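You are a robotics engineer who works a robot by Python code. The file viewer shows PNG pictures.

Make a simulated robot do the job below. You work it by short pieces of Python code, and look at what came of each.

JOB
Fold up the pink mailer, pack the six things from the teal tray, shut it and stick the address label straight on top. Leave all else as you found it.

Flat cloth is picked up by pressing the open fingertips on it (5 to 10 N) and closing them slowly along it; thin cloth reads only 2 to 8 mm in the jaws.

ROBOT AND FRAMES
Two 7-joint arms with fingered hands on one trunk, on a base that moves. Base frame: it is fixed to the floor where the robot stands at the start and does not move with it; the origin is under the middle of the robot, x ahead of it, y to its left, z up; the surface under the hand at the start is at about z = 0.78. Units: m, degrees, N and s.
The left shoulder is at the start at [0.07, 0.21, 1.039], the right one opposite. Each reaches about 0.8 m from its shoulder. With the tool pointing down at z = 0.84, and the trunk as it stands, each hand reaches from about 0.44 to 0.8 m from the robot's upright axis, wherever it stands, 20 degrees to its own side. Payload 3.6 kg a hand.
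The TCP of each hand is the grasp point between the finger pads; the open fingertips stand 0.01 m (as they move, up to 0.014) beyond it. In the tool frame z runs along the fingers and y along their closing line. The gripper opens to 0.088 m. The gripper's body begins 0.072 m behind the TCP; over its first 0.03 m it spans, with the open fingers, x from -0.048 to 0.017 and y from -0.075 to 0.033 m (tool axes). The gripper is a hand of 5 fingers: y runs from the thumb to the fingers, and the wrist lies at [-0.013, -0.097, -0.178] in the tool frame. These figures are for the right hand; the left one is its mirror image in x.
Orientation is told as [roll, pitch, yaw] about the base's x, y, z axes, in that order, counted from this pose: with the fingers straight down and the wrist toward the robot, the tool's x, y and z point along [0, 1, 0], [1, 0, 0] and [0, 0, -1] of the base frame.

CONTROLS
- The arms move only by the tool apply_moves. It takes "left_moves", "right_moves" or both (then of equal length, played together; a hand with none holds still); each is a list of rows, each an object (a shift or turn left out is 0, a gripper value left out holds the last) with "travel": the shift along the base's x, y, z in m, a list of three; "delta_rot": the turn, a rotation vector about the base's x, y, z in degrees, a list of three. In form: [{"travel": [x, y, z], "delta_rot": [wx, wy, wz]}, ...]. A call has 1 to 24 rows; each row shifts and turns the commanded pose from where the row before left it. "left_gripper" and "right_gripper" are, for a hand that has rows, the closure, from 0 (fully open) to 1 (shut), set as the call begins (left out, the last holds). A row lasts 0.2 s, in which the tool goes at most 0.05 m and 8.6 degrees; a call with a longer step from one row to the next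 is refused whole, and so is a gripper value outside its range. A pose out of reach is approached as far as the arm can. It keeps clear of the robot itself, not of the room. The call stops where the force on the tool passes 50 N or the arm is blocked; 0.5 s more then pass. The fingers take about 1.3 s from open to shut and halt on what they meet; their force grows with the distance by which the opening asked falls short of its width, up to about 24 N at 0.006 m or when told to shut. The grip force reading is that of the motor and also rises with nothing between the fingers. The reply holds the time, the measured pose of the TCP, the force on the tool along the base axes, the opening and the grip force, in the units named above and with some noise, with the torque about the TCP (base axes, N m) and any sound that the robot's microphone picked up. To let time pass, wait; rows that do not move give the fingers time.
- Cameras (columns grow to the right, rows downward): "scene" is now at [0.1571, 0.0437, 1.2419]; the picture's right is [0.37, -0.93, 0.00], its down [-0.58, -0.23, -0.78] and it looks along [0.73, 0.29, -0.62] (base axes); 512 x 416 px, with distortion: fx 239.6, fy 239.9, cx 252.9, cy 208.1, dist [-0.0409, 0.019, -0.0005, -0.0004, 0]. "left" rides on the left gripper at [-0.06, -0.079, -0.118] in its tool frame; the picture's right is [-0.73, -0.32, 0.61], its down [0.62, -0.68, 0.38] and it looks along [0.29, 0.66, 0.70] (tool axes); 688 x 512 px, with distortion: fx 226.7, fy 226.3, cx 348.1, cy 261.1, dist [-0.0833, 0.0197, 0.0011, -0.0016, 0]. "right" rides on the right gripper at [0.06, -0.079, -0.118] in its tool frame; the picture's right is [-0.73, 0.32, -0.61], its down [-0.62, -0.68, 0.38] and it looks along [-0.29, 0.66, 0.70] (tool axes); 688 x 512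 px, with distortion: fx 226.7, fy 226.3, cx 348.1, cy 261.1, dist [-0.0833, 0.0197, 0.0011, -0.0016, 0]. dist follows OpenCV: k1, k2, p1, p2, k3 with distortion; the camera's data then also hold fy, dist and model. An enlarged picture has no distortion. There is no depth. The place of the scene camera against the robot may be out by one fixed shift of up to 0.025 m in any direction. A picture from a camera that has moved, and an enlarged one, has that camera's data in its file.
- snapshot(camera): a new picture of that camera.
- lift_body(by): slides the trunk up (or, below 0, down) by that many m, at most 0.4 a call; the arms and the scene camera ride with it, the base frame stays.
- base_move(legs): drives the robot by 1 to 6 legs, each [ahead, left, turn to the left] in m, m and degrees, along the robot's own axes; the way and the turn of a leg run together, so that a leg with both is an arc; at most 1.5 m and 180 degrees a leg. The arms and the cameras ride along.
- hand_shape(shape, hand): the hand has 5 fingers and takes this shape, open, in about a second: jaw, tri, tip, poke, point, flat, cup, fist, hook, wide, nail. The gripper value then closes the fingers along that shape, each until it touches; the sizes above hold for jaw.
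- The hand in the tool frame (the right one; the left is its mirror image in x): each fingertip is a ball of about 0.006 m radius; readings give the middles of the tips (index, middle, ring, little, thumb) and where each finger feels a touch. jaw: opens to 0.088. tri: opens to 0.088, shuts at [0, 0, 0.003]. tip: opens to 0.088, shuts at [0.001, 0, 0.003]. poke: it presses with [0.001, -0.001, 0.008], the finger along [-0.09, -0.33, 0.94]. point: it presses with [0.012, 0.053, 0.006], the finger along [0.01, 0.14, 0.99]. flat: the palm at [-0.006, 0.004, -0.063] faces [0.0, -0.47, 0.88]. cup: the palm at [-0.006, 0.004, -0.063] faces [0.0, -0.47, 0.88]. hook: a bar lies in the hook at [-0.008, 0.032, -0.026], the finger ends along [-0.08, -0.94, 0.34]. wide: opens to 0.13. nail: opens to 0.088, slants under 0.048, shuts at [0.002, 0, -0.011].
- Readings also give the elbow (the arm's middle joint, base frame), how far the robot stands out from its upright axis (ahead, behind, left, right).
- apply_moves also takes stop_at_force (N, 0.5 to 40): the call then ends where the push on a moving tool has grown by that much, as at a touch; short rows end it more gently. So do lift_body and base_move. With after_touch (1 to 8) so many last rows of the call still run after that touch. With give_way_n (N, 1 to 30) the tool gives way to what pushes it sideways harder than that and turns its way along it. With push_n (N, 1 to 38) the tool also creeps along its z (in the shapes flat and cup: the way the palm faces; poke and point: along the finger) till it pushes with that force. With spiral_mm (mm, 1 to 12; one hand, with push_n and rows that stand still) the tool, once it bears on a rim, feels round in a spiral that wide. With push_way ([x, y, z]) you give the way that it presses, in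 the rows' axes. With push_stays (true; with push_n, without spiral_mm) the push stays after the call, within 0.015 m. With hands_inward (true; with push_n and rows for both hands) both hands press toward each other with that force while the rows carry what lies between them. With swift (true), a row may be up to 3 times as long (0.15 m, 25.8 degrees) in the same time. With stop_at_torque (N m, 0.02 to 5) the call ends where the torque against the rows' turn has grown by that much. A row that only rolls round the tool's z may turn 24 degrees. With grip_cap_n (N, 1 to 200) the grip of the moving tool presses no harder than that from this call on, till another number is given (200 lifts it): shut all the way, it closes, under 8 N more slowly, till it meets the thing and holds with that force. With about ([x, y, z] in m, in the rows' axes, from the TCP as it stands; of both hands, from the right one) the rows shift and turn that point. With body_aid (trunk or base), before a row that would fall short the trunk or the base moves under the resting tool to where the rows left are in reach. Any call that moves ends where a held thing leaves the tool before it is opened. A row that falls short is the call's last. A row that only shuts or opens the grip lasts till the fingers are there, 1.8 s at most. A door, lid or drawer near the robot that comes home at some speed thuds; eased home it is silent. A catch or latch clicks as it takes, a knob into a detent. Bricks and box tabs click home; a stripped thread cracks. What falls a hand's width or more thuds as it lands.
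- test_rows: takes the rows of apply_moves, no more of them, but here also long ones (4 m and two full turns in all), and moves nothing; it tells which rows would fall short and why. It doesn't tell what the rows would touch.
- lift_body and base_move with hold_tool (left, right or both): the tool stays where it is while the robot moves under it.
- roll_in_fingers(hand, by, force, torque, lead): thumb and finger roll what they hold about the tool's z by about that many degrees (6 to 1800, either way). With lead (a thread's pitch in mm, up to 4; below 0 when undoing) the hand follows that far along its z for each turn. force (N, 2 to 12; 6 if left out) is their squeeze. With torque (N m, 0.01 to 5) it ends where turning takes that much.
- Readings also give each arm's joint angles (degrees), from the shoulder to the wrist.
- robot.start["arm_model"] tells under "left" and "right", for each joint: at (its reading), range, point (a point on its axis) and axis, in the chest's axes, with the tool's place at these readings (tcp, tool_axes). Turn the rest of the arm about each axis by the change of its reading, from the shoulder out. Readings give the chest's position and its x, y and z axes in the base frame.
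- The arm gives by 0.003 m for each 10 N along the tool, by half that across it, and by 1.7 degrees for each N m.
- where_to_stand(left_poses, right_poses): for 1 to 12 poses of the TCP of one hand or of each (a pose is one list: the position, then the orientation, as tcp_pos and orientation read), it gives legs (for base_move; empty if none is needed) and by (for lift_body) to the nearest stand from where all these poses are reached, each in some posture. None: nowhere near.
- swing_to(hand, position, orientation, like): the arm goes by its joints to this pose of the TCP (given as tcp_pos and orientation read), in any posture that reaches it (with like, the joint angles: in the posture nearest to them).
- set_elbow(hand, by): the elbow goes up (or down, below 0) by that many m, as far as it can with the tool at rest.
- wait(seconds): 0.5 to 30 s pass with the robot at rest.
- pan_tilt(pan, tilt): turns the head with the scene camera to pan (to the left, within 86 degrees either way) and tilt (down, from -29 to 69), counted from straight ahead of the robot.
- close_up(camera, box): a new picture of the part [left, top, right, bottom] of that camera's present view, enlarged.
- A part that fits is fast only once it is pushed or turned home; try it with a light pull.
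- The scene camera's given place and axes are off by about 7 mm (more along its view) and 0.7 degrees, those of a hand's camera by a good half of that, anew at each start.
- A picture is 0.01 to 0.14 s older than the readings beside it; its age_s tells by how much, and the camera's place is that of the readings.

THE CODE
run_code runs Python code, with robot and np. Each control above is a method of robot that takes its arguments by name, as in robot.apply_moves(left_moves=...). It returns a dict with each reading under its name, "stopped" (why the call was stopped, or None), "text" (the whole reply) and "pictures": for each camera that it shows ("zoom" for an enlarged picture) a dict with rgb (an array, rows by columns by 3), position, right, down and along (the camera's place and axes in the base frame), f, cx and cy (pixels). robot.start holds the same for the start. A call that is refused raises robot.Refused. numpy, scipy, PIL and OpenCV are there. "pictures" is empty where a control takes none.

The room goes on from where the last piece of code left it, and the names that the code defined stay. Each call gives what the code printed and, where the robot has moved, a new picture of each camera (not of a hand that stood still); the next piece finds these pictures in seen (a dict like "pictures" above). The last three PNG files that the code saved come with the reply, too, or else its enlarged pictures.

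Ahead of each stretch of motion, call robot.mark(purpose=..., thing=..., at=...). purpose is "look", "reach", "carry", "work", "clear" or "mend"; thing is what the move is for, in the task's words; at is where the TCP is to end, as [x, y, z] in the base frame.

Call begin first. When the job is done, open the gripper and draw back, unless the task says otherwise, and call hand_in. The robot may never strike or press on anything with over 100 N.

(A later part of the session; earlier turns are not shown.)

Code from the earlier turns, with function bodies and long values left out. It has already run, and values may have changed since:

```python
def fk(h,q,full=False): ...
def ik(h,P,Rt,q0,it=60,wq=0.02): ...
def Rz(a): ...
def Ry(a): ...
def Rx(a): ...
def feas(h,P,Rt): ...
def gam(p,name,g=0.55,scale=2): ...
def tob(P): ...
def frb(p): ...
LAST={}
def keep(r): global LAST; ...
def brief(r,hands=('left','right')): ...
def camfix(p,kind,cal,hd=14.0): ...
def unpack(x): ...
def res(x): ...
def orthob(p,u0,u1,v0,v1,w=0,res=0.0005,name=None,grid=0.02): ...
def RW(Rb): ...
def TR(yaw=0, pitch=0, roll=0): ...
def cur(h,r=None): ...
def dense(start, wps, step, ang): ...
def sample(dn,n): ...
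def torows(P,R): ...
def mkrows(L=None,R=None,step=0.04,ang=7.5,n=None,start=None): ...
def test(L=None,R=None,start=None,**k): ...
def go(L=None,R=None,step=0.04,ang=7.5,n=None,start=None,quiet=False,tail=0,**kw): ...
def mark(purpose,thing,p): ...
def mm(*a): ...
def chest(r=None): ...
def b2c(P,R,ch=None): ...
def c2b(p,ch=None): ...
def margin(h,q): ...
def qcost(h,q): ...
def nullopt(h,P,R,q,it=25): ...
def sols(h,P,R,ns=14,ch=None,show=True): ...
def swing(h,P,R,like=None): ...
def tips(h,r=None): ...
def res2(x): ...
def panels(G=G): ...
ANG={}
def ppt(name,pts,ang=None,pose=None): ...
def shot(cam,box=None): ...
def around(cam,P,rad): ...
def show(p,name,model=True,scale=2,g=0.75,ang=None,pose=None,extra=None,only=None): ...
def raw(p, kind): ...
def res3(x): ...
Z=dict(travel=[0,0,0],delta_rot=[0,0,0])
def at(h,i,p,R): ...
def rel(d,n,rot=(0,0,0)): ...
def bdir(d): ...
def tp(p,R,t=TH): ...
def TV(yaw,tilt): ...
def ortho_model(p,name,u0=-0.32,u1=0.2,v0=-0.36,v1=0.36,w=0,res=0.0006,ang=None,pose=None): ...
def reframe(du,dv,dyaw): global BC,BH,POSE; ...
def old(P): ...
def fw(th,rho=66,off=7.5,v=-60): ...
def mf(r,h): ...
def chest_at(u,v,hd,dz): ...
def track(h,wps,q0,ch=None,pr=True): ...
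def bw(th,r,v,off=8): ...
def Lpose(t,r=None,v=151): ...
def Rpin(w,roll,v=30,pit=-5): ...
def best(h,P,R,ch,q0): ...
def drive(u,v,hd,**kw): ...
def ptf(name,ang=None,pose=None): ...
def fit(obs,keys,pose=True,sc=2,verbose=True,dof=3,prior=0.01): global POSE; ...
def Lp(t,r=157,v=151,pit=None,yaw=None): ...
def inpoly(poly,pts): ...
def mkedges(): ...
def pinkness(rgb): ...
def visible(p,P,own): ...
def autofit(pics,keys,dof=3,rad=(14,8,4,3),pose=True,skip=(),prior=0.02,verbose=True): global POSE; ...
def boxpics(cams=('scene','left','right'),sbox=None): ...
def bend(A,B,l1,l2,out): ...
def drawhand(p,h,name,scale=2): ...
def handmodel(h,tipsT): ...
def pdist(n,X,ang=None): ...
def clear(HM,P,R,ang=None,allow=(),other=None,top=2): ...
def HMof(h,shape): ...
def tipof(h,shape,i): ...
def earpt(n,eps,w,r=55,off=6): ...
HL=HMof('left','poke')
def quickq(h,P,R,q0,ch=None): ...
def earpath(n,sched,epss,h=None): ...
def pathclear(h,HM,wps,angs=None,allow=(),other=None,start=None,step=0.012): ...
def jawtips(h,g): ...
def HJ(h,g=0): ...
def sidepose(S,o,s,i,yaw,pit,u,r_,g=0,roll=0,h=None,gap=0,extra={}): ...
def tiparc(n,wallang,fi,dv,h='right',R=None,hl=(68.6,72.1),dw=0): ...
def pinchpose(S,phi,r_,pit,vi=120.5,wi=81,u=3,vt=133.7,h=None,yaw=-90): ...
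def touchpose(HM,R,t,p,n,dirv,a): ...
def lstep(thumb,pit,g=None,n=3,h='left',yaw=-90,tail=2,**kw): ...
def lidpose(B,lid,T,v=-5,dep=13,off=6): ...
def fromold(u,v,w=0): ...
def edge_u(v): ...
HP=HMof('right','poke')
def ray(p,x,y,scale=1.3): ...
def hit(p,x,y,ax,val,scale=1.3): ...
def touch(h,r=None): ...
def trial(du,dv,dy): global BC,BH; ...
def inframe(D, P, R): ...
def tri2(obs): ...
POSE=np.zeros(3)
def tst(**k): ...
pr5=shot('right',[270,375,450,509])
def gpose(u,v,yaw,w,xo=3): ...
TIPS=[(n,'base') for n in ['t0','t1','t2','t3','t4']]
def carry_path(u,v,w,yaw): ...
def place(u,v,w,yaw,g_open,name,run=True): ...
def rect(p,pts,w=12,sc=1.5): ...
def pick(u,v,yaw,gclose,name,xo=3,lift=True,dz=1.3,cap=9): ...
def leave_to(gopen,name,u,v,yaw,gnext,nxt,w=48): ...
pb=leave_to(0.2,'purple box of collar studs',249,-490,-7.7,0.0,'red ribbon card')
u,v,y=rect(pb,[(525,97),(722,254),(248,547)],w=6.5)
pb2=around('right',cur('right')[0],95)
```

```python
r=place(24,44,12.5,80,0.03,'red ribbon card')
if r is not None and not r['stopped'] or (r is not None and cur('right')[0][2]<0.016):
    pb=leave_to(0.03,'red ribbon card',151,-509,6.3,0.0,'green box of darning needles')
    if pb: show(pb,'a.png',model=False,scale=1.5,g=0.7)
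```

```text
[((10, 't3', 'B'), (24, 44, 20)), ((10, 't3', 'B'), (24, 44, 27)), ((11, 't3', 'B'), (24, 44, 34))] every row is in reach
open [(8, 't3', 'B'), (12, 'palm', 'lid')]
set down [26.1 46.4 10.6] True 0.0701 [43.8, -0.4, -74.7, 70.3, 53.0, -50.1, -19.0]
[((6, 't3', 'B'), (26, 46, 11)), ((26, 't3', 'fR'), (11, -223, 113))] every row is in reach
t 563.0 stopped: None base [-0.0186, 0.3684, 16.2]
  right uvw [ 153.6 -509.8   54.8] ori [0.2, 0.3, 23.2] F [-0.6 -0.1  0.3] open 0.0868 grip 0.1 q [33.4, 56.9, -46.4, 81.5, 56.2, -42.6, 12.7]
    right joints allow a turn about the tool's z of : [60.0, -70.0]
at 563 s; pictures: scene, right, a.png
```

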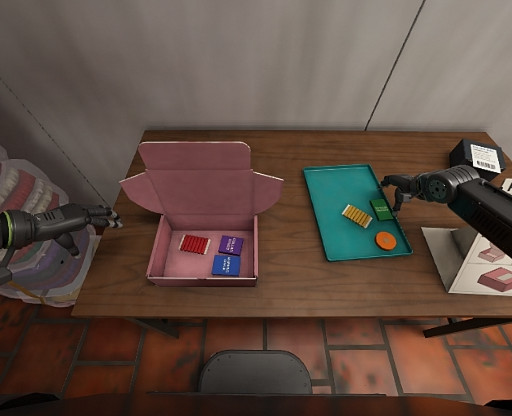

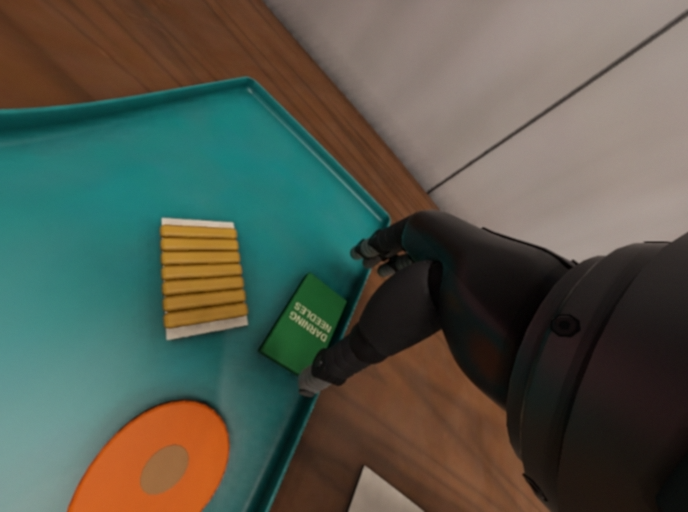

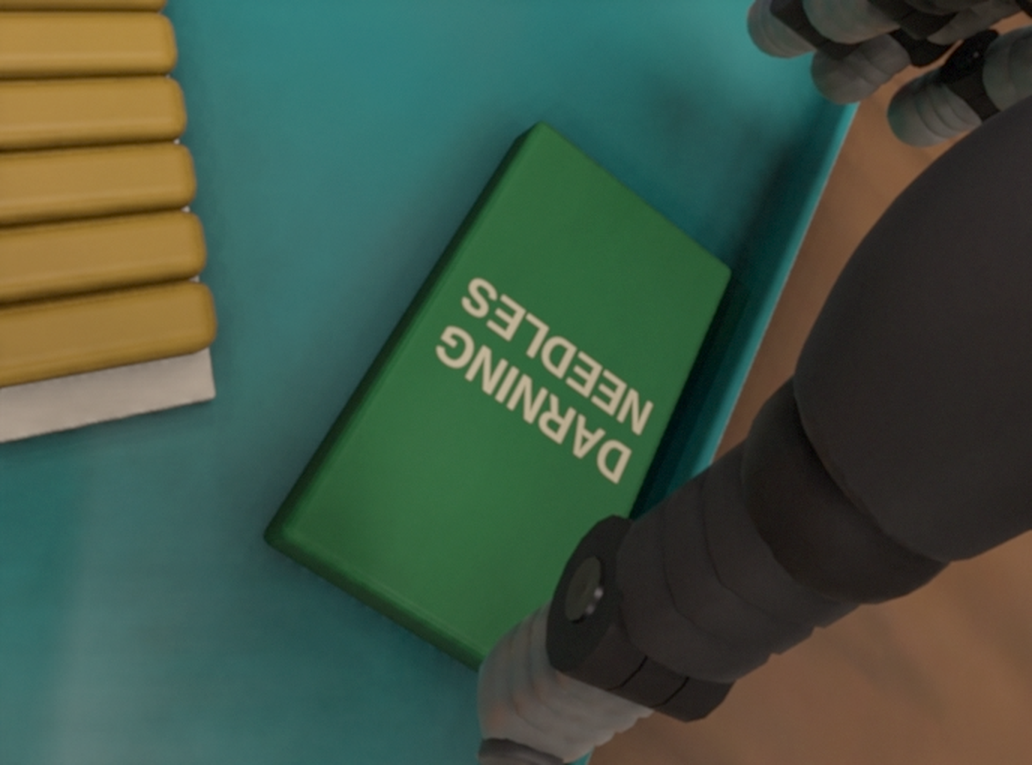

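```python
u,v,y=rect(pb,[(540,122),(732,270),(280,533)],w=11)
py=shot('right',[130,205,290,350]); 
show(py,'b.png',model=False,scale=1.5,g=0.7)
ok=abs(u-151)<5 and abs(v+509)<5 and pick(u,v,y,0.5,'green box of darning needles',xo=10,dz=0.8)
pb2=around('right',cur('right')[0],95); show(pb2,'a.png',model=False,scale=1.3,g=0.7)
```

```text
centre [ 150.1 -510.5   11. ] yaw 5.8 7.1 size 73.9 44.4
down [ 147.4 -497.8   10.2] want [ 149.  -500.6   11.2] None [None, [200.4, -500.1, 0.8], None, None, None]
grip 0.0672 9.2 [ 147.1 -497.7   10.1] [[181.7, -488.7, 7.5], [185.7, -502.7, 3.8], [185.4, -517.2, 10.7], None, [108.1, -501.8, 10.2]]
lifted None 0.0674 9.4 4
at 569 s; pictures: scene, right, b.png, a.png
```

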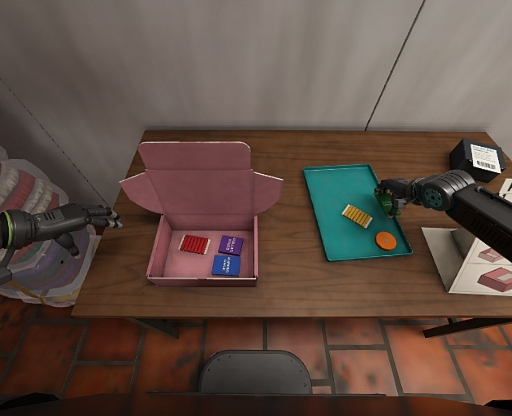

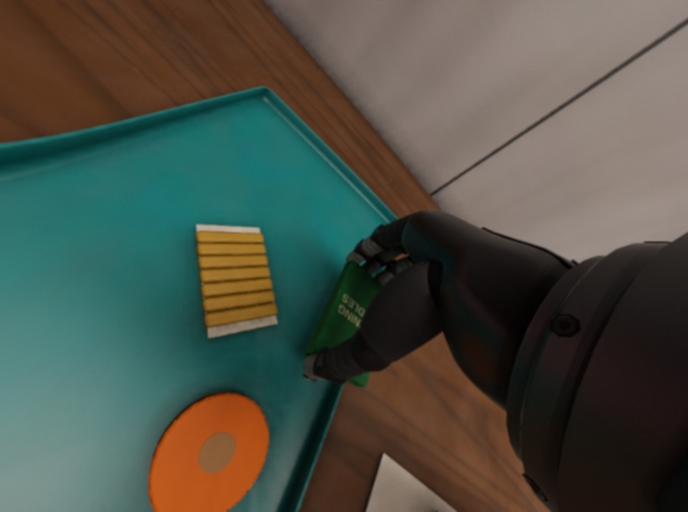

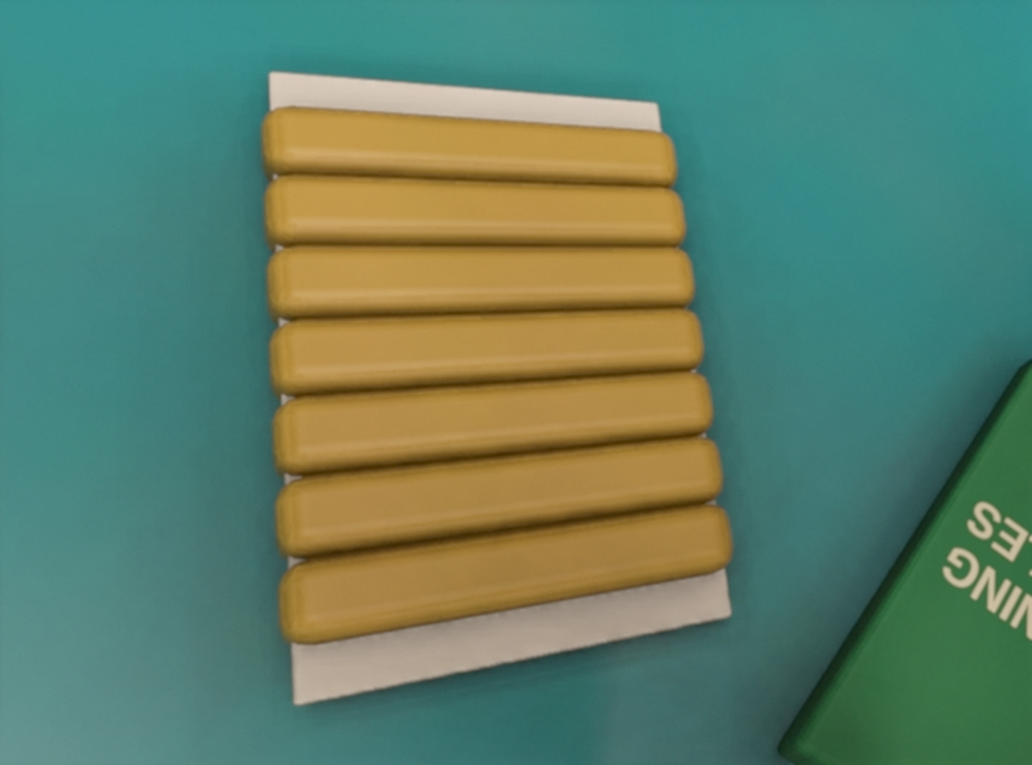

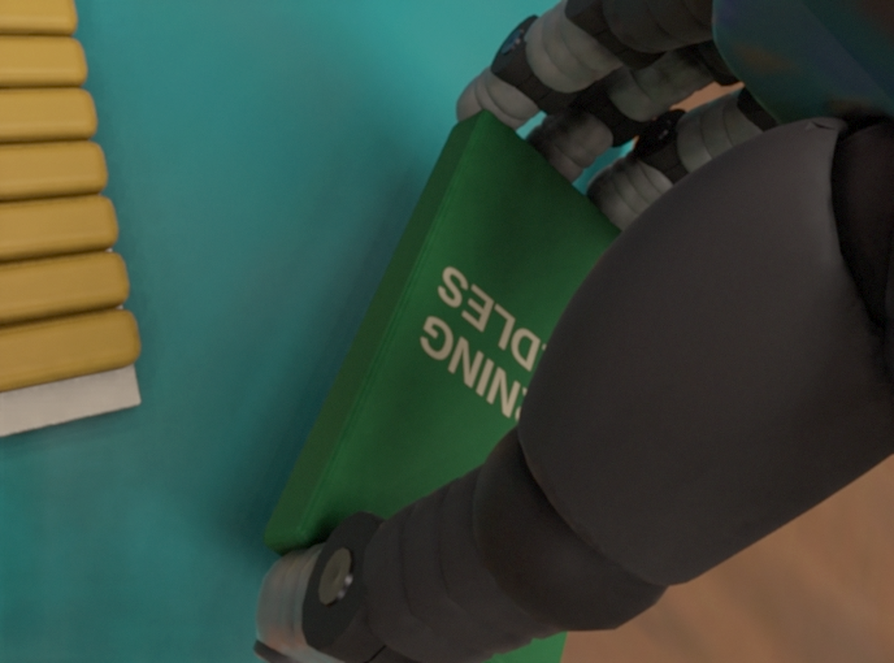

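```python
YC=np.array([hit(py,*q,2,6.5,1.5) for q in [(270,72),(657,102),(731,616),(295,704)]]);yc=YC.mean(0);yy=np.degrees(np.arctan2(*(YC[0]+YC[1]-YC[2]-YC[3])[[1,0]]));print(YC,yc,yy)
r=place(-40,46,11.5,83,0.06,'green box of darning needles')
if r is not None and cur('right')[0][2]<0.016:
    pb=leave_to(0.06,'green box of darning needles',yc[0],yc[1],yy,0.0,'yellow ribbon card')
    if pb: show(pb,'a.png',model=False,scale=1.5,g=0.7)
```

```text
[[ 135.4 -383.5    6.5]
 [ 171.2 -412.8    6.5]
 [ 119.5 -475.1    6.5]
 [  84.  -445.6    6.5]] [ 127.525 -429.25     6.5  ] 50.34880340567283
[((16, 'f1', 'iL'), (-40, 46, 18)), ((16, 'f1', 'iL'), (-40, 46, 26)), ((16, 'f1', 'iL'), (-40, 46, 33))] every row is in reach
open [(13, 'f1', 'iL'), (17, 'f1', 'eFL')]
set down [-40.2  45.4   9.7] True 0.0679 [38.8, 3.4, -77.7, 83.9, 45.0, -53.6, -11.2]
[((13, 'f1', 'iL'), (-40, 45, 10)), ((28, 't1', 'iR'), (-12, -165, 116))] every row is in reach
t 581.5 stopped: None base [-0.0186, 0.3684, 16.2]
  right uvw [ 123.2 -428.    51.3] ori [-0.3, -0.5, 66.8] F [-0.2 -0.9  0.7] open 0.0819 grip 0.0 q [37.6, 55.1, -52.4, 81.0, 89.5, -47.4, -43.9]
    right joints allow a turn about the tool's z of : [90.0, -50.0]
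at 583 s; pictures: scene, right, a.png
```

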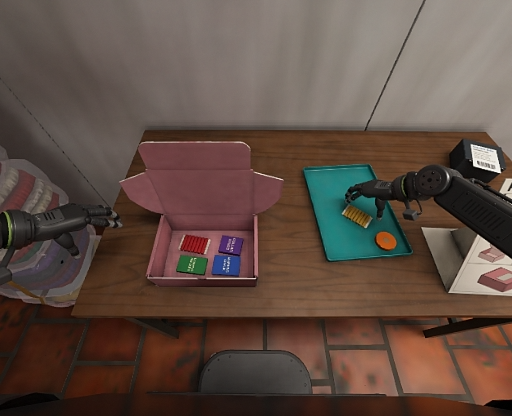

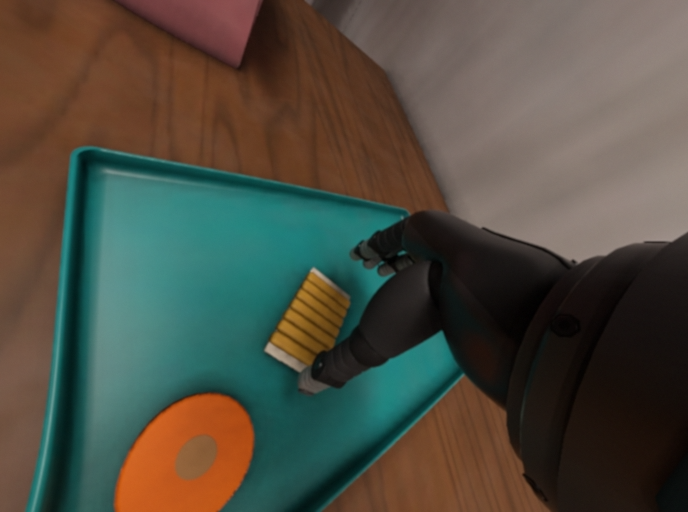

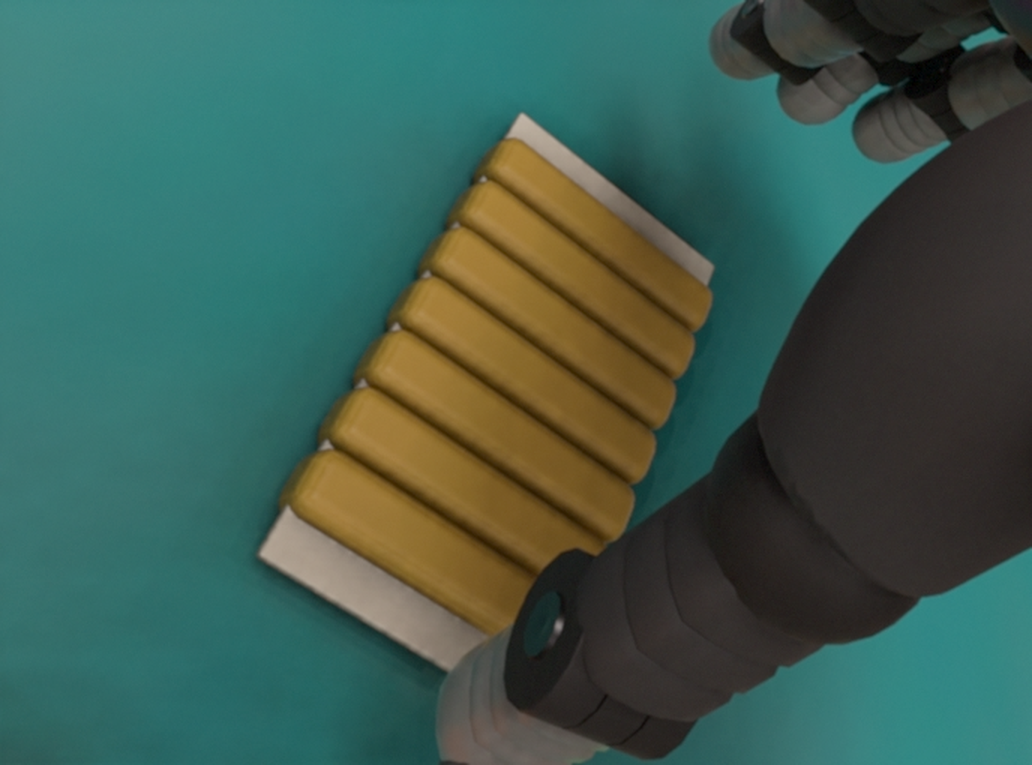

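```python
u,v,y=rect(pb,[(521,113),(715,267),(257,553)],w=6.5)
po_=shot('right',[100,380,280,511]); 
ok=abs(u-127.5)<5 and abs(v+429)<5 and pick(u,v,y,0.45,'yellow ribbon card',xo=4,dz=0.6)
if ok:
    r=place(-1,45,22,82,0.03,'yellow ribbon card')
    if r is not None and cur('right')[0][2]<0.027:
        pb=leave_to(0.03,'yellow ribbon card',44,-489,45,0.15,'orange roll of tape')
        if pb: show(pb,'a.png',model=False,scale=1.5,g=0.7)
```

```text
centre [ 128.05 -430.85    6.5 ] yaw 50.2 50.5 size 80.0 46.2
down [ 124.1 -426.7   11.7] want [ 125.  -428.3   11.1] None []
grip 0.072 9.1 [ 124.  -426.6   11.6] [[144.7, -393.5, 11.2], [155.5, -402.5, 8.3], [166.8, -410.6, 10.6], None, [100.3, -454.9, 9.8]]
lifted None 0.0719 8.4 4
[((17, 'f1', 'iL'), (-1, 45, 29)), ((17, 'f1', 'iL'), (-1, 45, 36)), ((17, 'f1', 'iL'), (-1, 45, 43))] every row is in reach
open [(13, 'f1', 'iL'), (17, 'f1', 'eBL')]
set down [ 0.7 44.1 20. ] True 0.072 [43.1, 1.9, -75.9, 77.5, 51.3, -52.7, -15.7]
[((14, 'f1', 'iL'), (1, 44, 20)), ((25, 't4', 'iR'), (-3, -76, 114))] every row is in reach
t 601.8 stopped: None base [-0.0186, 0.3684, 16.2]
  right uvw [  43.2 -486.7   47.3] ori [0.3, 0.4, 61.7] F [ 0.   0.4 -0.8] open 0.0766 grip 0.0 q [25.1, 72.1, -51.6, 93.6, 97.7, -36.3, -43.9]
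    right joints allow a turn about the tool's z of : [10.0, -130.0]
at 602 s; pictures: scene, right, a.png
```

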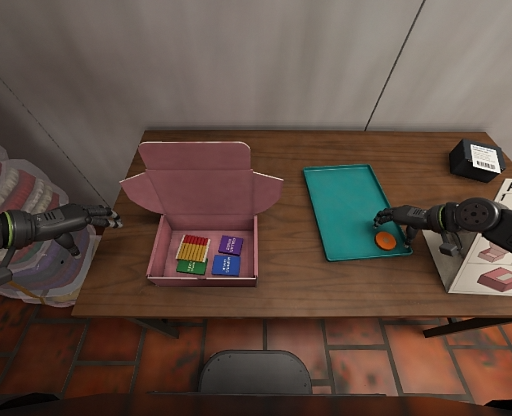

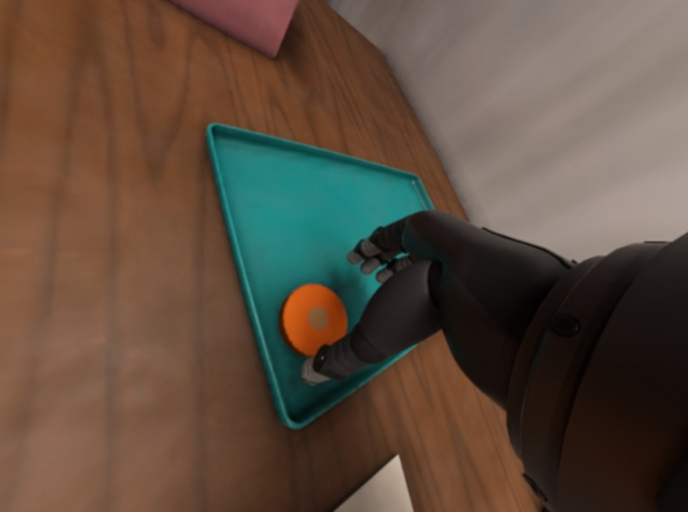

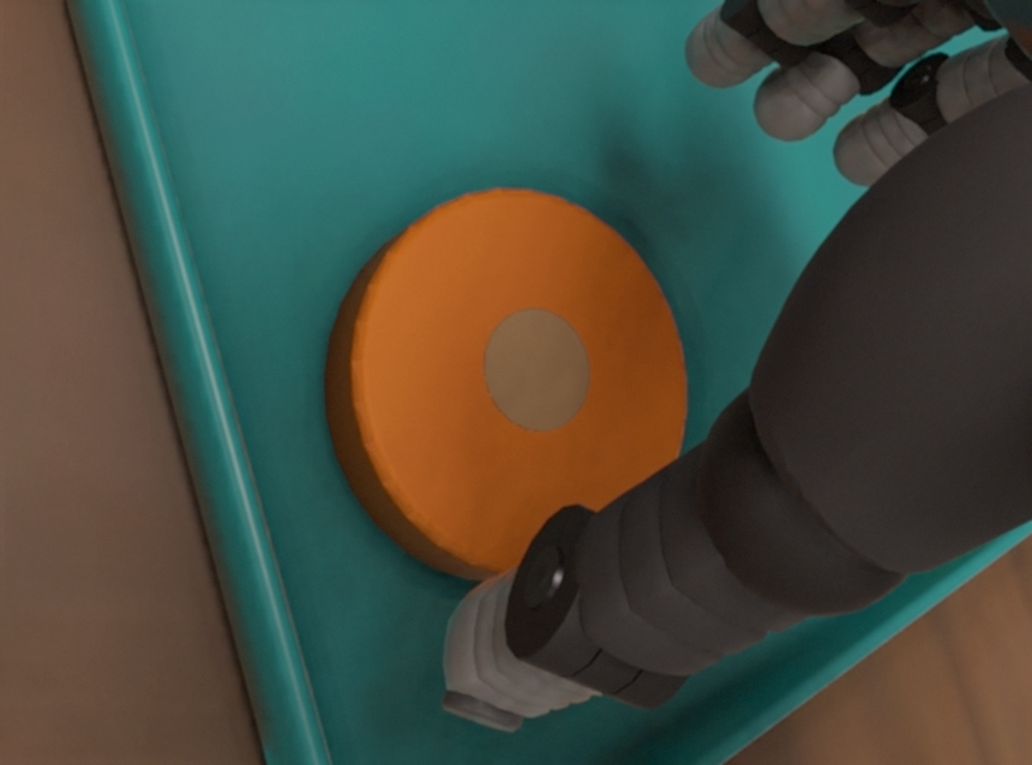

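```python
c=hit(pb,537,370,2,14,1.5);print(c,[np.linalg.norm(hit(pb,*q,2,14,1.5)-c).round(1) for q in [(355,360),(510,188),(688,400)]])
ok=pick(c[0],c[1],47,0.65,'orange roll of tape',xo=2,dz=1.3)
if ok:
    r=place(-2,-52,23,82,0.2,'orange roll of tape')
ps=shot('scene',[120,180,300,326]); show(ps,'a.png',model=False)
```

```text
[  42.3 -489.2   14. ] [np.float64(27.8), np.float64(27.9), np.float64(27.6)]
down [  42.5 -486.2   13.8] want [  40.8 -487.8   12.8] None []
grip 0.0473 8.8 [  42.6 -486.1   13.9] [[55.6, -465.4, 9.2], [66.2, -473.0, 9.8], [71.3, -485.6, 13.0], None, [24.8, -508.0, 10.7]]
lifted None 0.0456 9.3 4
[((21, 'f4', 'iR'), (-2, -53, 67)), ((21, 'f4', 'iR'), (-2, -52, 30)), ((21, 'f4', 'iR'), (-2, -52, 37))] every row is in reach
open [(18, 't4', 'iR'), (22, 't4', 'eFR')]
set down [ -1.8 -52.7  25.5] True 0.0468 [39.6, 18.6, -71.7, 93.7, 54.5, -55.4, -19.1]
at 611 s; pictures: scene, right, a.png
```

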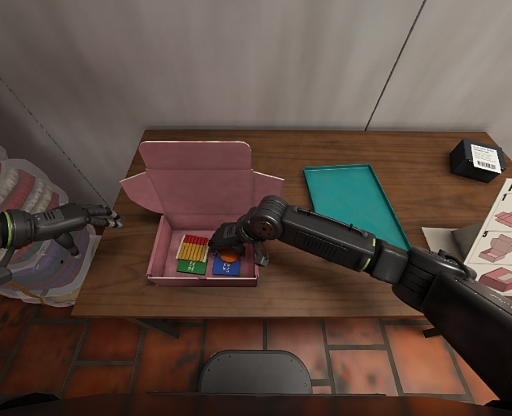

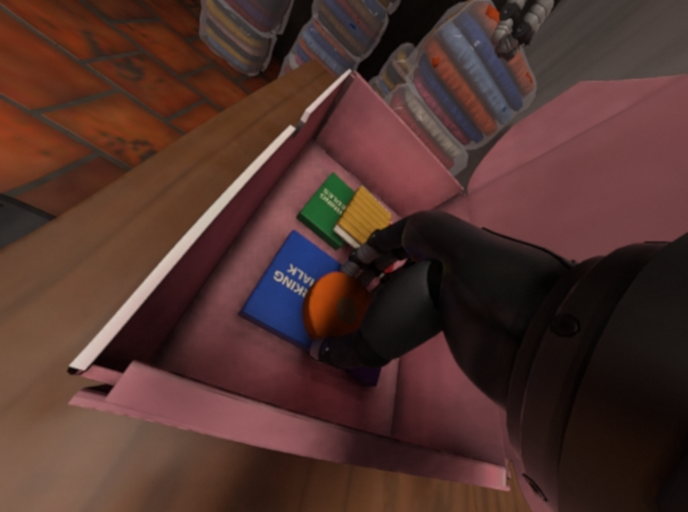

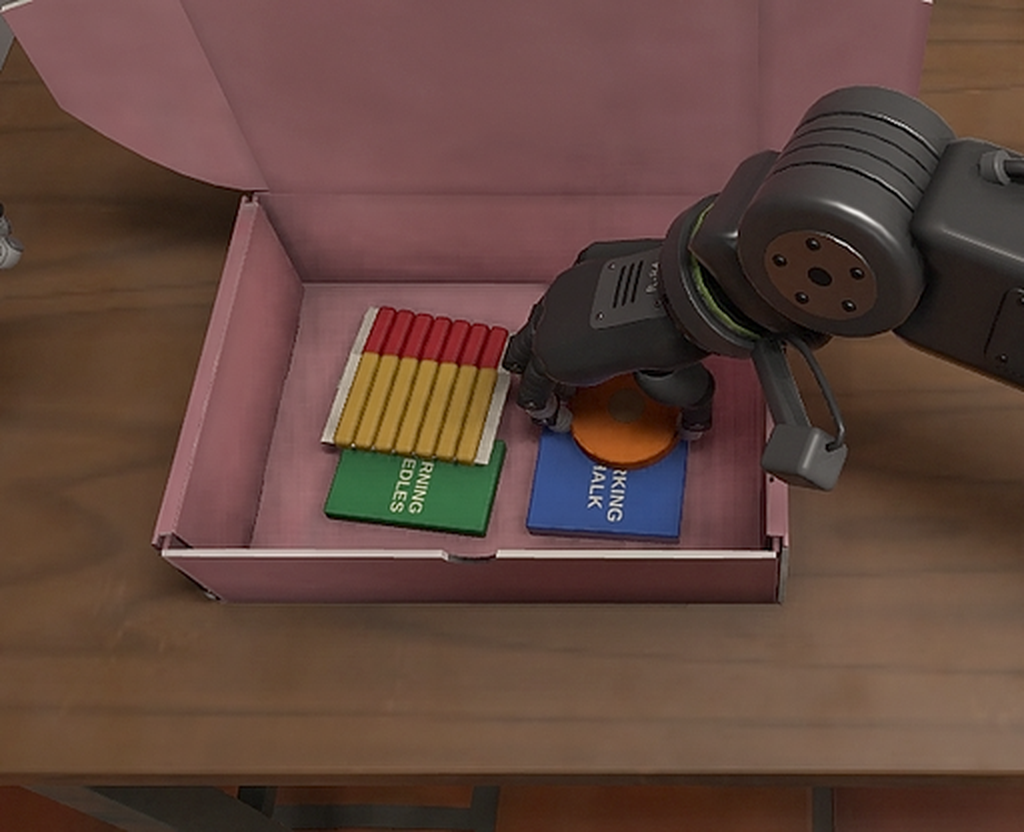

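```python
ANG.update(F=86,B=87,lid=0,T=7,fL=7,fR=0)
def lang(th,T=None,**k):
    a=dict(ANG);a['lid']=th+(90-a['B']) if 'B' not in k else th+90-k['B']
    if T is not None:a['T']=T
    a.update(k);return a
def tpinch(h,th,T,r_,v,lag=0,roll=30):
    a=lang(th,T);sg=1 if h=='right' else -1
    p=ppt('T',[(319+r_,v,-1.4)],a)[0];R=TR(0,th+T-lag,sg*roll)
    return p-R@np.array([0,0,0.003]),R,a
def flappose(S,eps,yaw,pit,roll,hh,d,a0):
    h='right' if S=='R' else 'left';sg=1 if S=='R' else -1;a=dict(a0);a['f'+S]=eps
    p=ppt('f'+S,[(160+hh,-sg*(115+d),-8.8)],a)[0];n=p-ppt('f'+S,[(160+hh,-sg*(115+d),-9.8)],a)[0];n/=np.linalg.norm(n)
    R=TR(sg*yaw,pit,sg*roll);HM=HP if S=='R' else HL
    return touchpose(HM,R,tipof(h,'poke',0),p,'f'+S,n,a),R,a,p
sFl=[(0,70,40,10,105,55),(25,70,42,8,105,54),(50,68,44,4,105,53),(75,66,46,0,105,52),(100,60,48,0,105,52),(125,52,50,0,105,52),(145,45,52,0,105,52),(162,40,52,0,105,52)]
PH,RH,aH=tpinch('left',0,10,35,30)
holdT=(HJ('left',0.97),PH,RH)
print('holder',PH*1000,clear(HJ('left',0.97),PH,RH,aH,allow=[(n,'T') for n in ['t0','t1','t2','t3','t4']],top=3))
FR=[flappose('R',*s,aH) for s in sFl]
for s,(P,R,a,p) in zip(sFl,FR):
    print(s[0],(P*1000).round(0),'tip gap',round(1000*np.linalg.norm(P+R@tipof('right','poke',0)-p),1),clear(HP,P,R,a,allow=[('t0','fR')],other=holdT,top=3))
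```

```text
holder [ 78.98848311  31.5        273.33638615] [(0, 'palm', 'T'), (19, 't2', 'lid'), (52, 't3', 'fL')]
0 [  96. -173.  184.] tip gap 2.0 [(0, 'f0', 'fR'), (48, 't0', 'lid'), (61, 'f1', 'T')]
25 [  71. -170.  184.] tip gap 0.0 [(0, 'f0', 'fR'), (47, 't0', 'lid'), (56, 'f1', 'T')]
50 [  50. -158.  184.] tip gap 0.0 [(2, 'f0', 'fR'), (44, 'f1', 'lid'), (51, 'f1', 'T')]
75 [  38. -139.  184.] tip gap 0.0 [(4, 'f0', 'fR'), (41, 'f1', 'lid'), (47, 'f1', 'T')]
100 [  33. -117.  183.] tip gap 0.0 [(6, 'f0', 'fR'), (36, 'f2', 'lid'), (41, 'f2', 'T')]
125 [ 38. -95. 183.] tip gap 0.0 [(7, 'f1', 'fR'), (30, 'f2', 'lid'), (33, 'f2', 'T')]
145 [ 49. -80. 183.] tip gap 0.5 [(5, 'f1', 'fR'), (22, 'f3', 'lid'), (25, 'f3', 'T')]
162 [ 62. -71. 183.] tip gap 0.5 [(3, 'f1', 'fR'), (12, 'f2', 'lid'), (15, 'f3', 'T')]
at 611 s; pictures: none, as the robot has not moved
```

```python
TT=[(n,'T') for n in ['t0','t1','t2','t3','t4']]
for r_,lag,roll in [(42,0,20),(42,5,20),(45,0,25),(48,0,30),(42,-8,20)]:
    P,R,a=tpinch('left',0,12,r_,30,lag,roll);print(r_,lag,roll,clear(HJ('left',0.97),P,R,a,allow=TT,top=2))
def lidfinger(th,hh,v,yaw=-80,pit=30,T=60):
    a=lang(th,T,fL=90,fR=90);p=ppt('lid',[(160+hh,v,-8.8)],a)[0];R=TR(yaw,pit);return p-R@tipof('left','poke',0),R,a
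def tfinger(th,T,r_,v,pit,yaw=0,roll=0):
    a=lang(th,T,fL=90,fR=90);p=ppt('T',[(319+r_,v,-8.8)],a)[0];R=TR(yaw,pit,roll);return p-R@jawtips('right',0)[1],R,a
FL=[flappose('L',*s,aH) for s in sFl]
KEY={'left':{'hold':tpinch('left',0,12,45,30,0,25),'holdUp':(tpinch('left',0,12,45,30,0,25)[0]+mm(-10,20,45),TR(0,12,-25)),'f0':FL[0],'f3':FL[3],'f7':FL[7],'lid38':lidfinger(38,65,25),'lid70':lidfinger(70,75,25),'lid90':lidfinger(90,130,10)},
'right':{'f0':FR[0],'f3':FR[3],'f7':FR[7],'hold':tpinch('right',0,12,45,-30,0,25),'ph1':tpinch('right',-20,105,45,-30,18,25),'ph2':tpinch('right',38,50,45,-30,15,25),'c1':tfinger(55,70,55,-30,45,10),'c2':tfinger(68,105,55,-30,38,10)}}
for h in KEY: print(h,{k:(v[0]*1000).round(0).tolist() for k,v in KEY[h].items()})
seeds=[np.array([20,30,-30,95,10,-45,10.]),np.array([50,50,-70,95,50,-40,-20.]),np.array([30,60,-60,100,10,30,30.])]
def bestq(h,P,R,ch):
    o=[]
    for s_ in seeds:
        q=quickq(h,P,R,s_,ch)
        if q is not None:o.append(q)
    return max(o,key=lambda q:margin(h,q).min()) if o else None
for st in [(-450,0,0,0),(-500,0,0,0),(-500,0,0,0.08),(-540,0,0,0)]:
    ch=chest_at(*st);print(st)
    for h in KEY:
        print('  ',h,[(k,None if q is None else (int(margin(h,q).min()),int(margin(h,q).argmin()+1),int(q[5]))) for k,q in [(k,bestq(h,v[0],v[1],ch)) for k,v in KEY[h].items()]])
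```

```text
42 0 20 [(3, 'f3', 'T'), (30, 't2', 'lid')]
42 5 20 [(4, 'f3', 'T'), (29, 't2', 'lid')]
45 0 25 [(3, 'f3', 'T'), (31, 't2', 'lid')]
48 0 30 [(3, 'f3', 'T'), (32, 't2', 'lid')]
42 -8 20 [(0, 'f3', 'T'), (31, 't2', 'lid')]
left {'hold': [76.0, 31.0, 283.0], 'holdUp': [66.0, 51.0, 328.0], 'f0': [96.0, 173.0, 184.0], 'f3': [38.0, 142.0, 184.0], 'f7': [59.0, 72.0, 183.0], 'lid38': [53.0, 28.0, 135.0], 'lid70': [19.0, 28.0, 112.0], 'lid90': [-43.0, 13.0, 87.0]}
right {'f0': [96.0, -173.0, 184.0], 'f3': [38.0, -139.0, 184.0], 'f7': [62.0, -71.0, 183.0], 'hold': [76.0, -31.0, 283.0], 'ph1': [92.0, -31.0, 232.0], 'ph2': [-60.0, -31.0, 205.0], 'c1': [-132.0, -28.0, 109.0], 'c2': [-118.0, -28.0, 54.0]}
(-450, 0, 0, 0)
   left [('hold', (11, 6, -69)), ('holdUp', (12, 6, -68)), ('f0', (24, 6, 56)), ('f3', (42, 4, 30)), ('f7', (29, 4, -7)), ('lid38', (53, 3, 26)), ('lid70', (48, 4, 22)), ('lid90', (38, 4, -30))]
   right [('f0', (24, 6, 56)), ('f3', (41, 4, 29)), ('f7', (29, 4, -7)), ('hold', (11, 6, -69)), ('ph1', (27, 2, -3)), ('ph2', (20, 4, 17)), ('c1', (16, 4, -48)), ('c2', (24, 4, -21))]
(-500, 0, 0, 0)
   left [('hold', (16, 6, -64)), ('holdUp', (14, 6, -66)), ('f0', (16, 6, 64)), ('f3', (46, 6, 34)), ('f7', (39, 4, -4)), ('lid38', (45, 6, 35)), ('lid70', (50, 6, 30)), ('lid90', (49, 4, 19))]
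   right [('f0', (17, 6, 63)), ('f3', (47, 6, 33)), ('f7', (40, 4, -4)), ('hold', (15, 6, -65)), ('ph1', (26, 2, -1)), ('ph2', (26, 4, 13)), ('c1', (19, 4, -24)), ('c2', (27, 4, -29))]
(-500, 0, 0, 0.08)
   left [('hold', (23, 6, -57)), ('holdUp', (19, 6, -61)), ('f0', (8, 6, 72)), ('f3', (39, 6, 41)), ('f7', (53, 4, 9)), ('lid38', (40, 6, 40)), ('lid70', (44, 6, 36)), ('lid90', (54, 6, 26))]
   right [('f0', (8, 6, 72)), ('f3', (40, 6, 40)), ('f7', (54, 4, 9)), ('hold', (22, 6, -58)), ('ph1', (35, 2, 19)), ('ph2', (42, 4, 37)), ('c1', (36, 4, -34)), ('c2', (35, 2, -31))]
(-540, 0, 0, 0)
   left [('hold', (23, 6, -57)), ('holdUp', (21, 6, -59)), ('f0', (5, 6, 75)), ('f3', (41, 6, 39)), ('f7', (48, 4, -1)), ('lid38', (37, 6, 43)), ('lid70', (43, 6, 37)), ('lid90', (54, 6, 26))]
   right [('f0', (5, 6, 75)), ('f3', (42, 6, 38)), ('f7', (49, 4, -1)), ('hold', (22, 6, -58)), ('ph1', (26, 2, 1)), ('ph2', (31, 4, 17)), ('c1', (22, 4, -29)), ('c2', (31, 4, -32))]
at 611 s; pictures: none, as the robot has not moved
```

```python
P,R=cur('right')
W=[(P+mm(0,0,45),R),(mm(-4,-65,112),R),(mm(0,-200,130),TR(72,8)),(mm(70,-330,165),TR(62,18)),(mm(150,-396,184),TR(55,25,5))]
print(pathclear('right',HJ('right',0.25),W,allow=TIPS)[:1],tst(R=W))
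mark('clear','orange roll of tape',W[-1][0])
r=keep(robot.apply_moves(right_moves=[Z]*2,right_gripper=0.25))
r=go(R=W,step=0.045)
ps=shot('scene',[120,180,300,326]); show(ps,'a.png',model=False)
mark('reach','lid of the mailer',mm(57,-270,184))
r=drive(-500,0,0)
r=keep(robot.hand_shape(shape='poke',hand='right')); brief(r)
pics=boxpics(sbox=[130,60,380,263])
autofit(pics,['F','B','lid','T','fL','fR'],3,prior=0.05,skip=('sL','iL','sR','iR','eFL','eFR','eBL','eBR'))
show(pics[0],'b.png'); show(pics[2],'c.png',scale=1.5)
```

```text
[((16, 't4', 'iR'), (np.float64(-3.0), np.float64(-60.0), np.float64(95.0)))] every row is in reach
t 616.0 stopped: None base [-0.0186, 0.3684, 16.2]
  right uvw [ 150.7 -394.8  184.9] ori [4.9, -24.9, 71.7] F [ 0.3 -0.4 -0.3] open 0.0675 grip 0.1 q [36.0, 55.5, -35.2, 82.9, 115.1, -54.4, -59.5]
    right joints allow a turn about the tool's z of : [30.0, -40.0]
robot at [-496.   -2.] -0.0 None
t 619.8 stopped: None base [-0.1393, 0.4616, 16.7]
  left uvw [-131.9  330.9  166.6] ori [-0.4, -10.1, -29.2] F [ 0.1 -0.2 -0.6] open 0.0851 grip 0.1 q [38.1, 101.6, -70.0, 122.9, 128.4, -20.0, -60.3]
  right uvw [  58.8 -266.4  185.4] ori [4.9, -24.9, 72.5] F [0.  0.4 0.6] open 0.0 grip 0.0 q [35.9, 55.4, -35.2, 82.9, 115.0, -54.3, -59.4]
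pose [-1.7 -0.8  0.1] {'F': (87.2, 110), 'B': (85.2, 4), 'lid': (0.6, 12), 'T': (7.8, 167), 'fL': (7.3, 94), 'fR': (0.8, 100)} med px 0.94 n 580
at 620 s; pictures: scene, right, left, a.png, b.png, c.png
```

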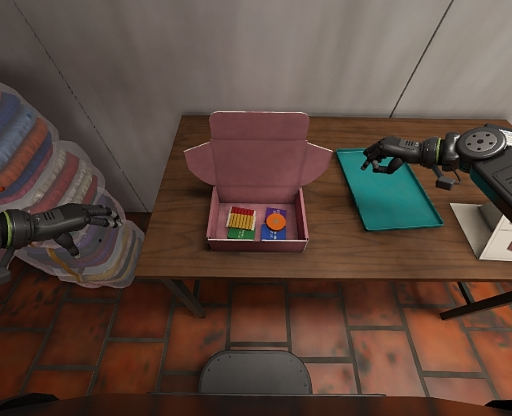

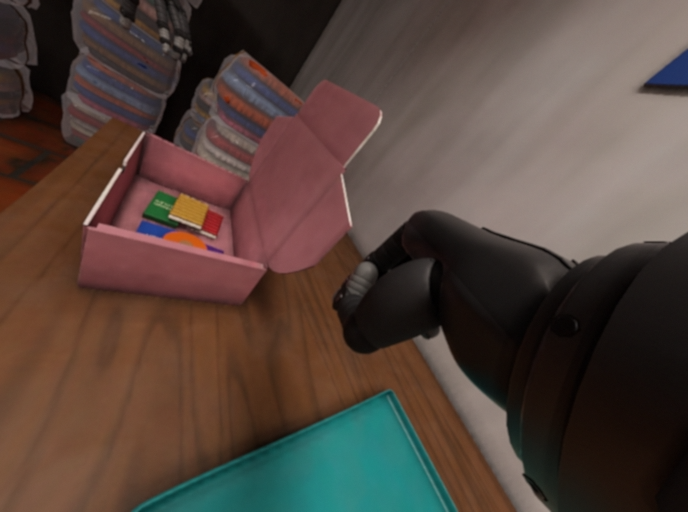

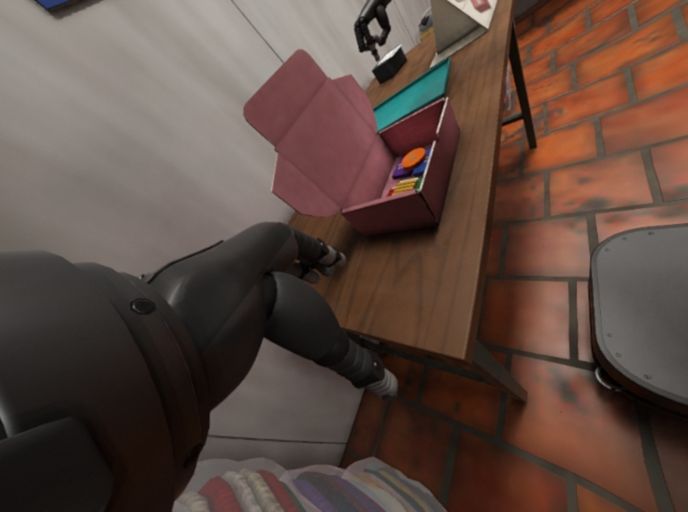

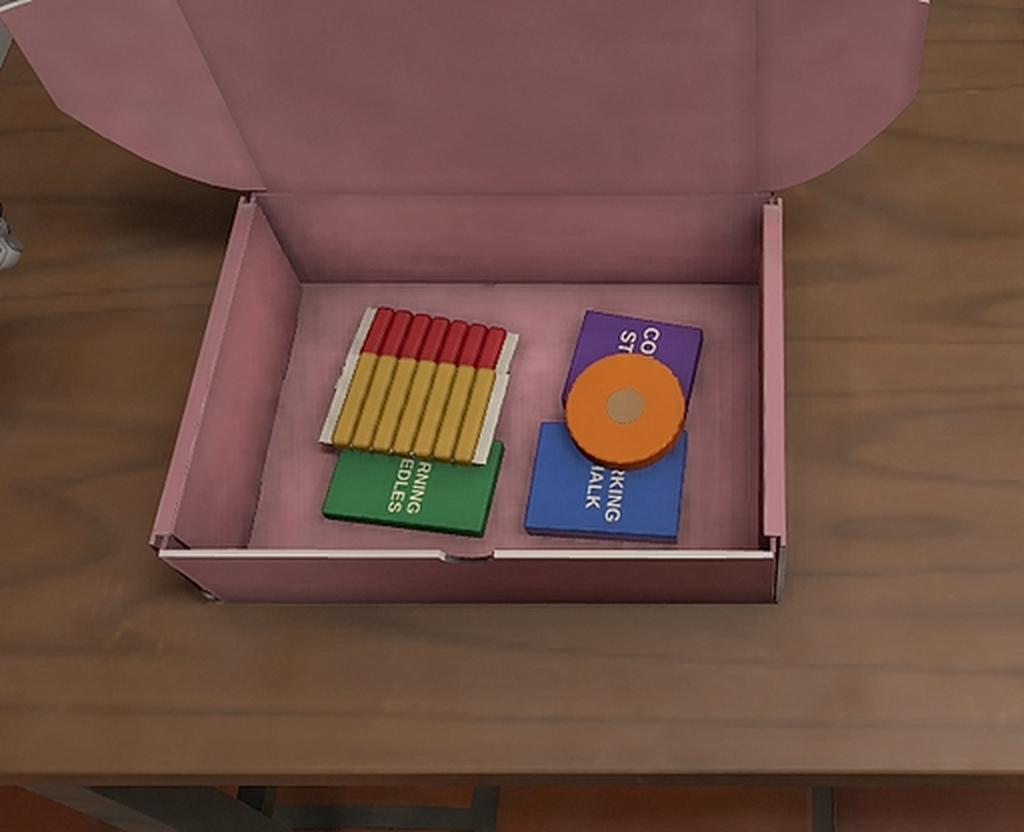

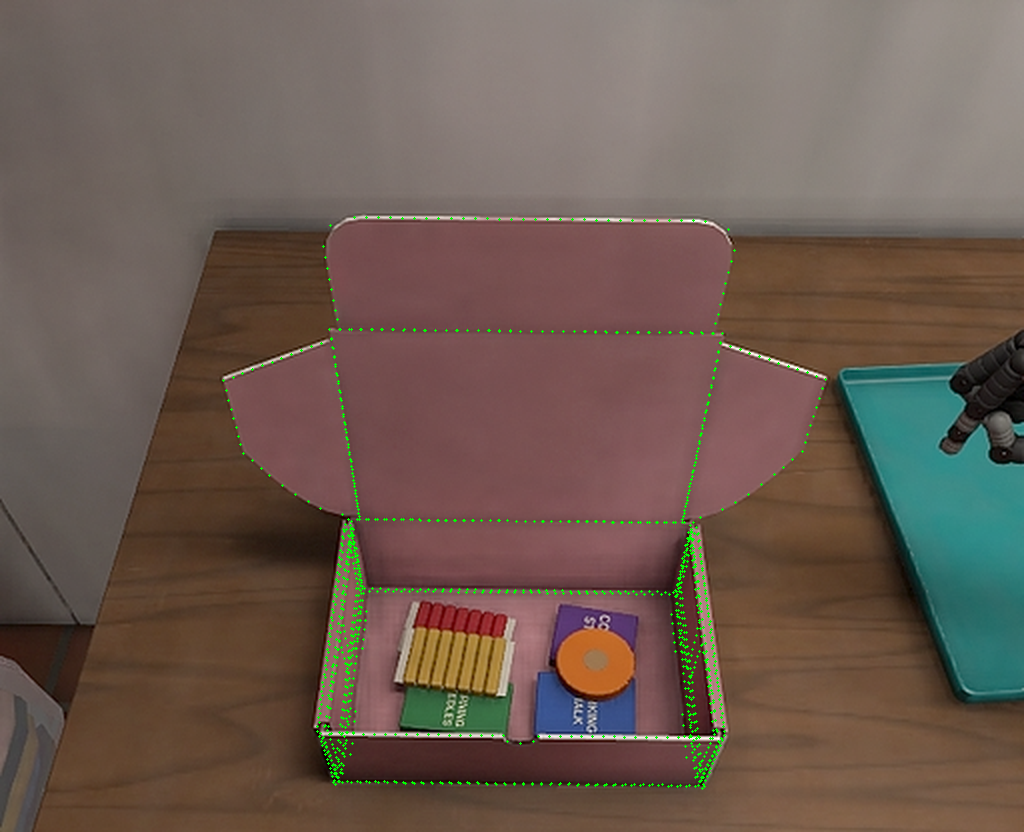

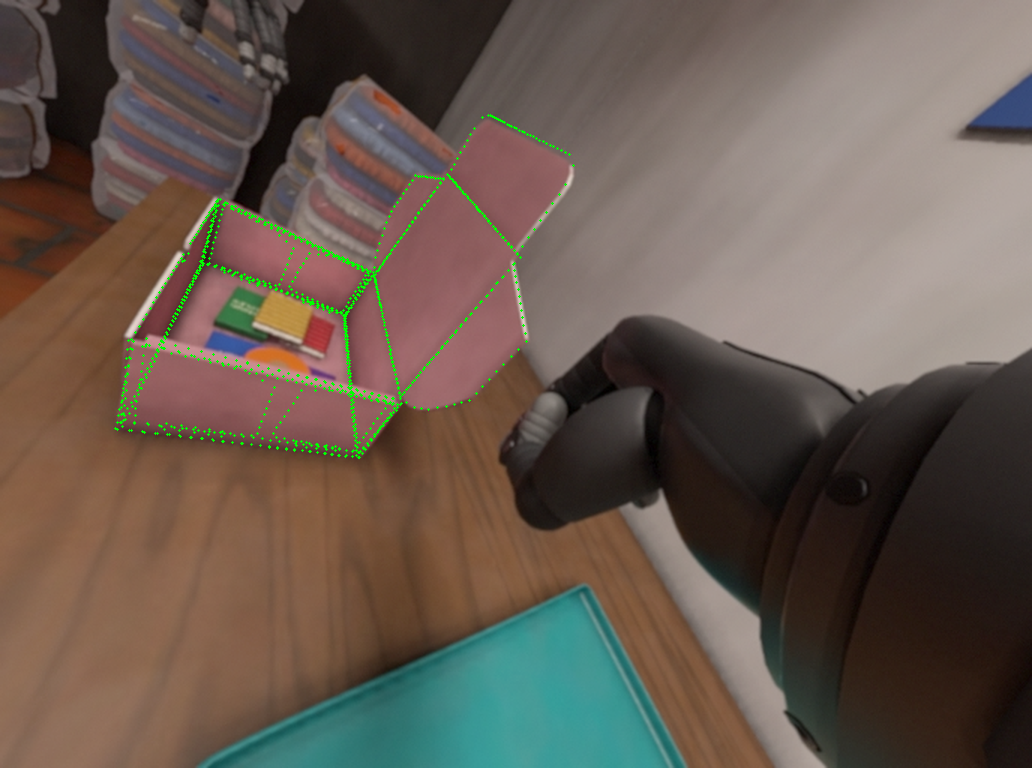

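```python
POSE=POSE*0.5; reframe(*POSE[:3]); ANG.update(F=86.5,B=86,lid=0.3,T=7.5,fL=7,fR=0.5)
PH,RH,aH=tpinch('left',0,12,45,30,0,25); holdT=(HJ('left',0.97),PH,RH)
zt=RH[:,2]
WL=[(mm(-60,230,270),TR(-25,12,-12)),(mm(30,110,345),TR(-5,12,-22)),(PH-zt*0.055+mm(8,0,0),RH),(PH+mm(4,0,0),RH,0.6)]
print(pathclear('left',HJ('left',0),WL))
FR=[flappose('R',*s,aH) for s in sFl]
R0=FR[0][1]
WR=[(mm(95,-225,184),TR(66,36,9)),(mm(108,-195,184),R0),(mm(106,-175,184),R0,0.6)]
print(pathclear('right',HP,WR,other=holdT))
print(tst(L=WL)); print(tst(R=WR+[f[:2] for f in FR]+[f[:2] for f in FR[-2:1:-1]]+[(mm(0,-190,240),TR(45,35,10)),(mm(30,-110,345),TR(5,12,22)),tpinch('right',0,12,45,-30,0,25)[:2]]))
Q=track('right',[cur('right')]+WR+[f[:2] for f in FR],LAST['right_joint angles']);print(Q[::3].round(0))
```

```text
[((5, 'f3', 'T'), (np.float64(81.0), np.float64(31.0), np.float64(283.0))), ((8, 'f3', 'T'), (np.float64(80.0), np.float64(34.0), np.float64(289.0))), ((13, 'f3', 'T'), (np.float64(79.0), np.float64(37.0), np.float64(296.0)))]
[((1, 'f0', 'fR'), (np.float64(106.0), np.float64(-175.0), np.float64(184.0))), ((2, 'f0', 'fR'), (np.float64(107.0), np.float64(-182.0), np.float64(184.0))), ((6, 'f0', 'fR'), (np.float64(107.0), np.float64(-188.0), np.float64(184.0)))]
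every row is in reach
every row is in reach
right err mm 0.3 min margins [82. 54. 97. 41. 27.  6. 85.] start [ 39.  56. -40.  82. 118. -53. -60.] end [ 16.  31. -32. 103.  64. -12. -28.]
[[ 39.  56. -40.  82. 118. -53. -60.]
 [ 50.  41. -46.  55. 132. -69. -81.]
 [ 47.  39. -45.  61. 134. -66. -83.]
 [ 22.  41. -29.  93. 122. -40. -76.]
 [ 18.  37. -34. 103.  98. -13. -57.]]
at 620 s; pictures: scene
```

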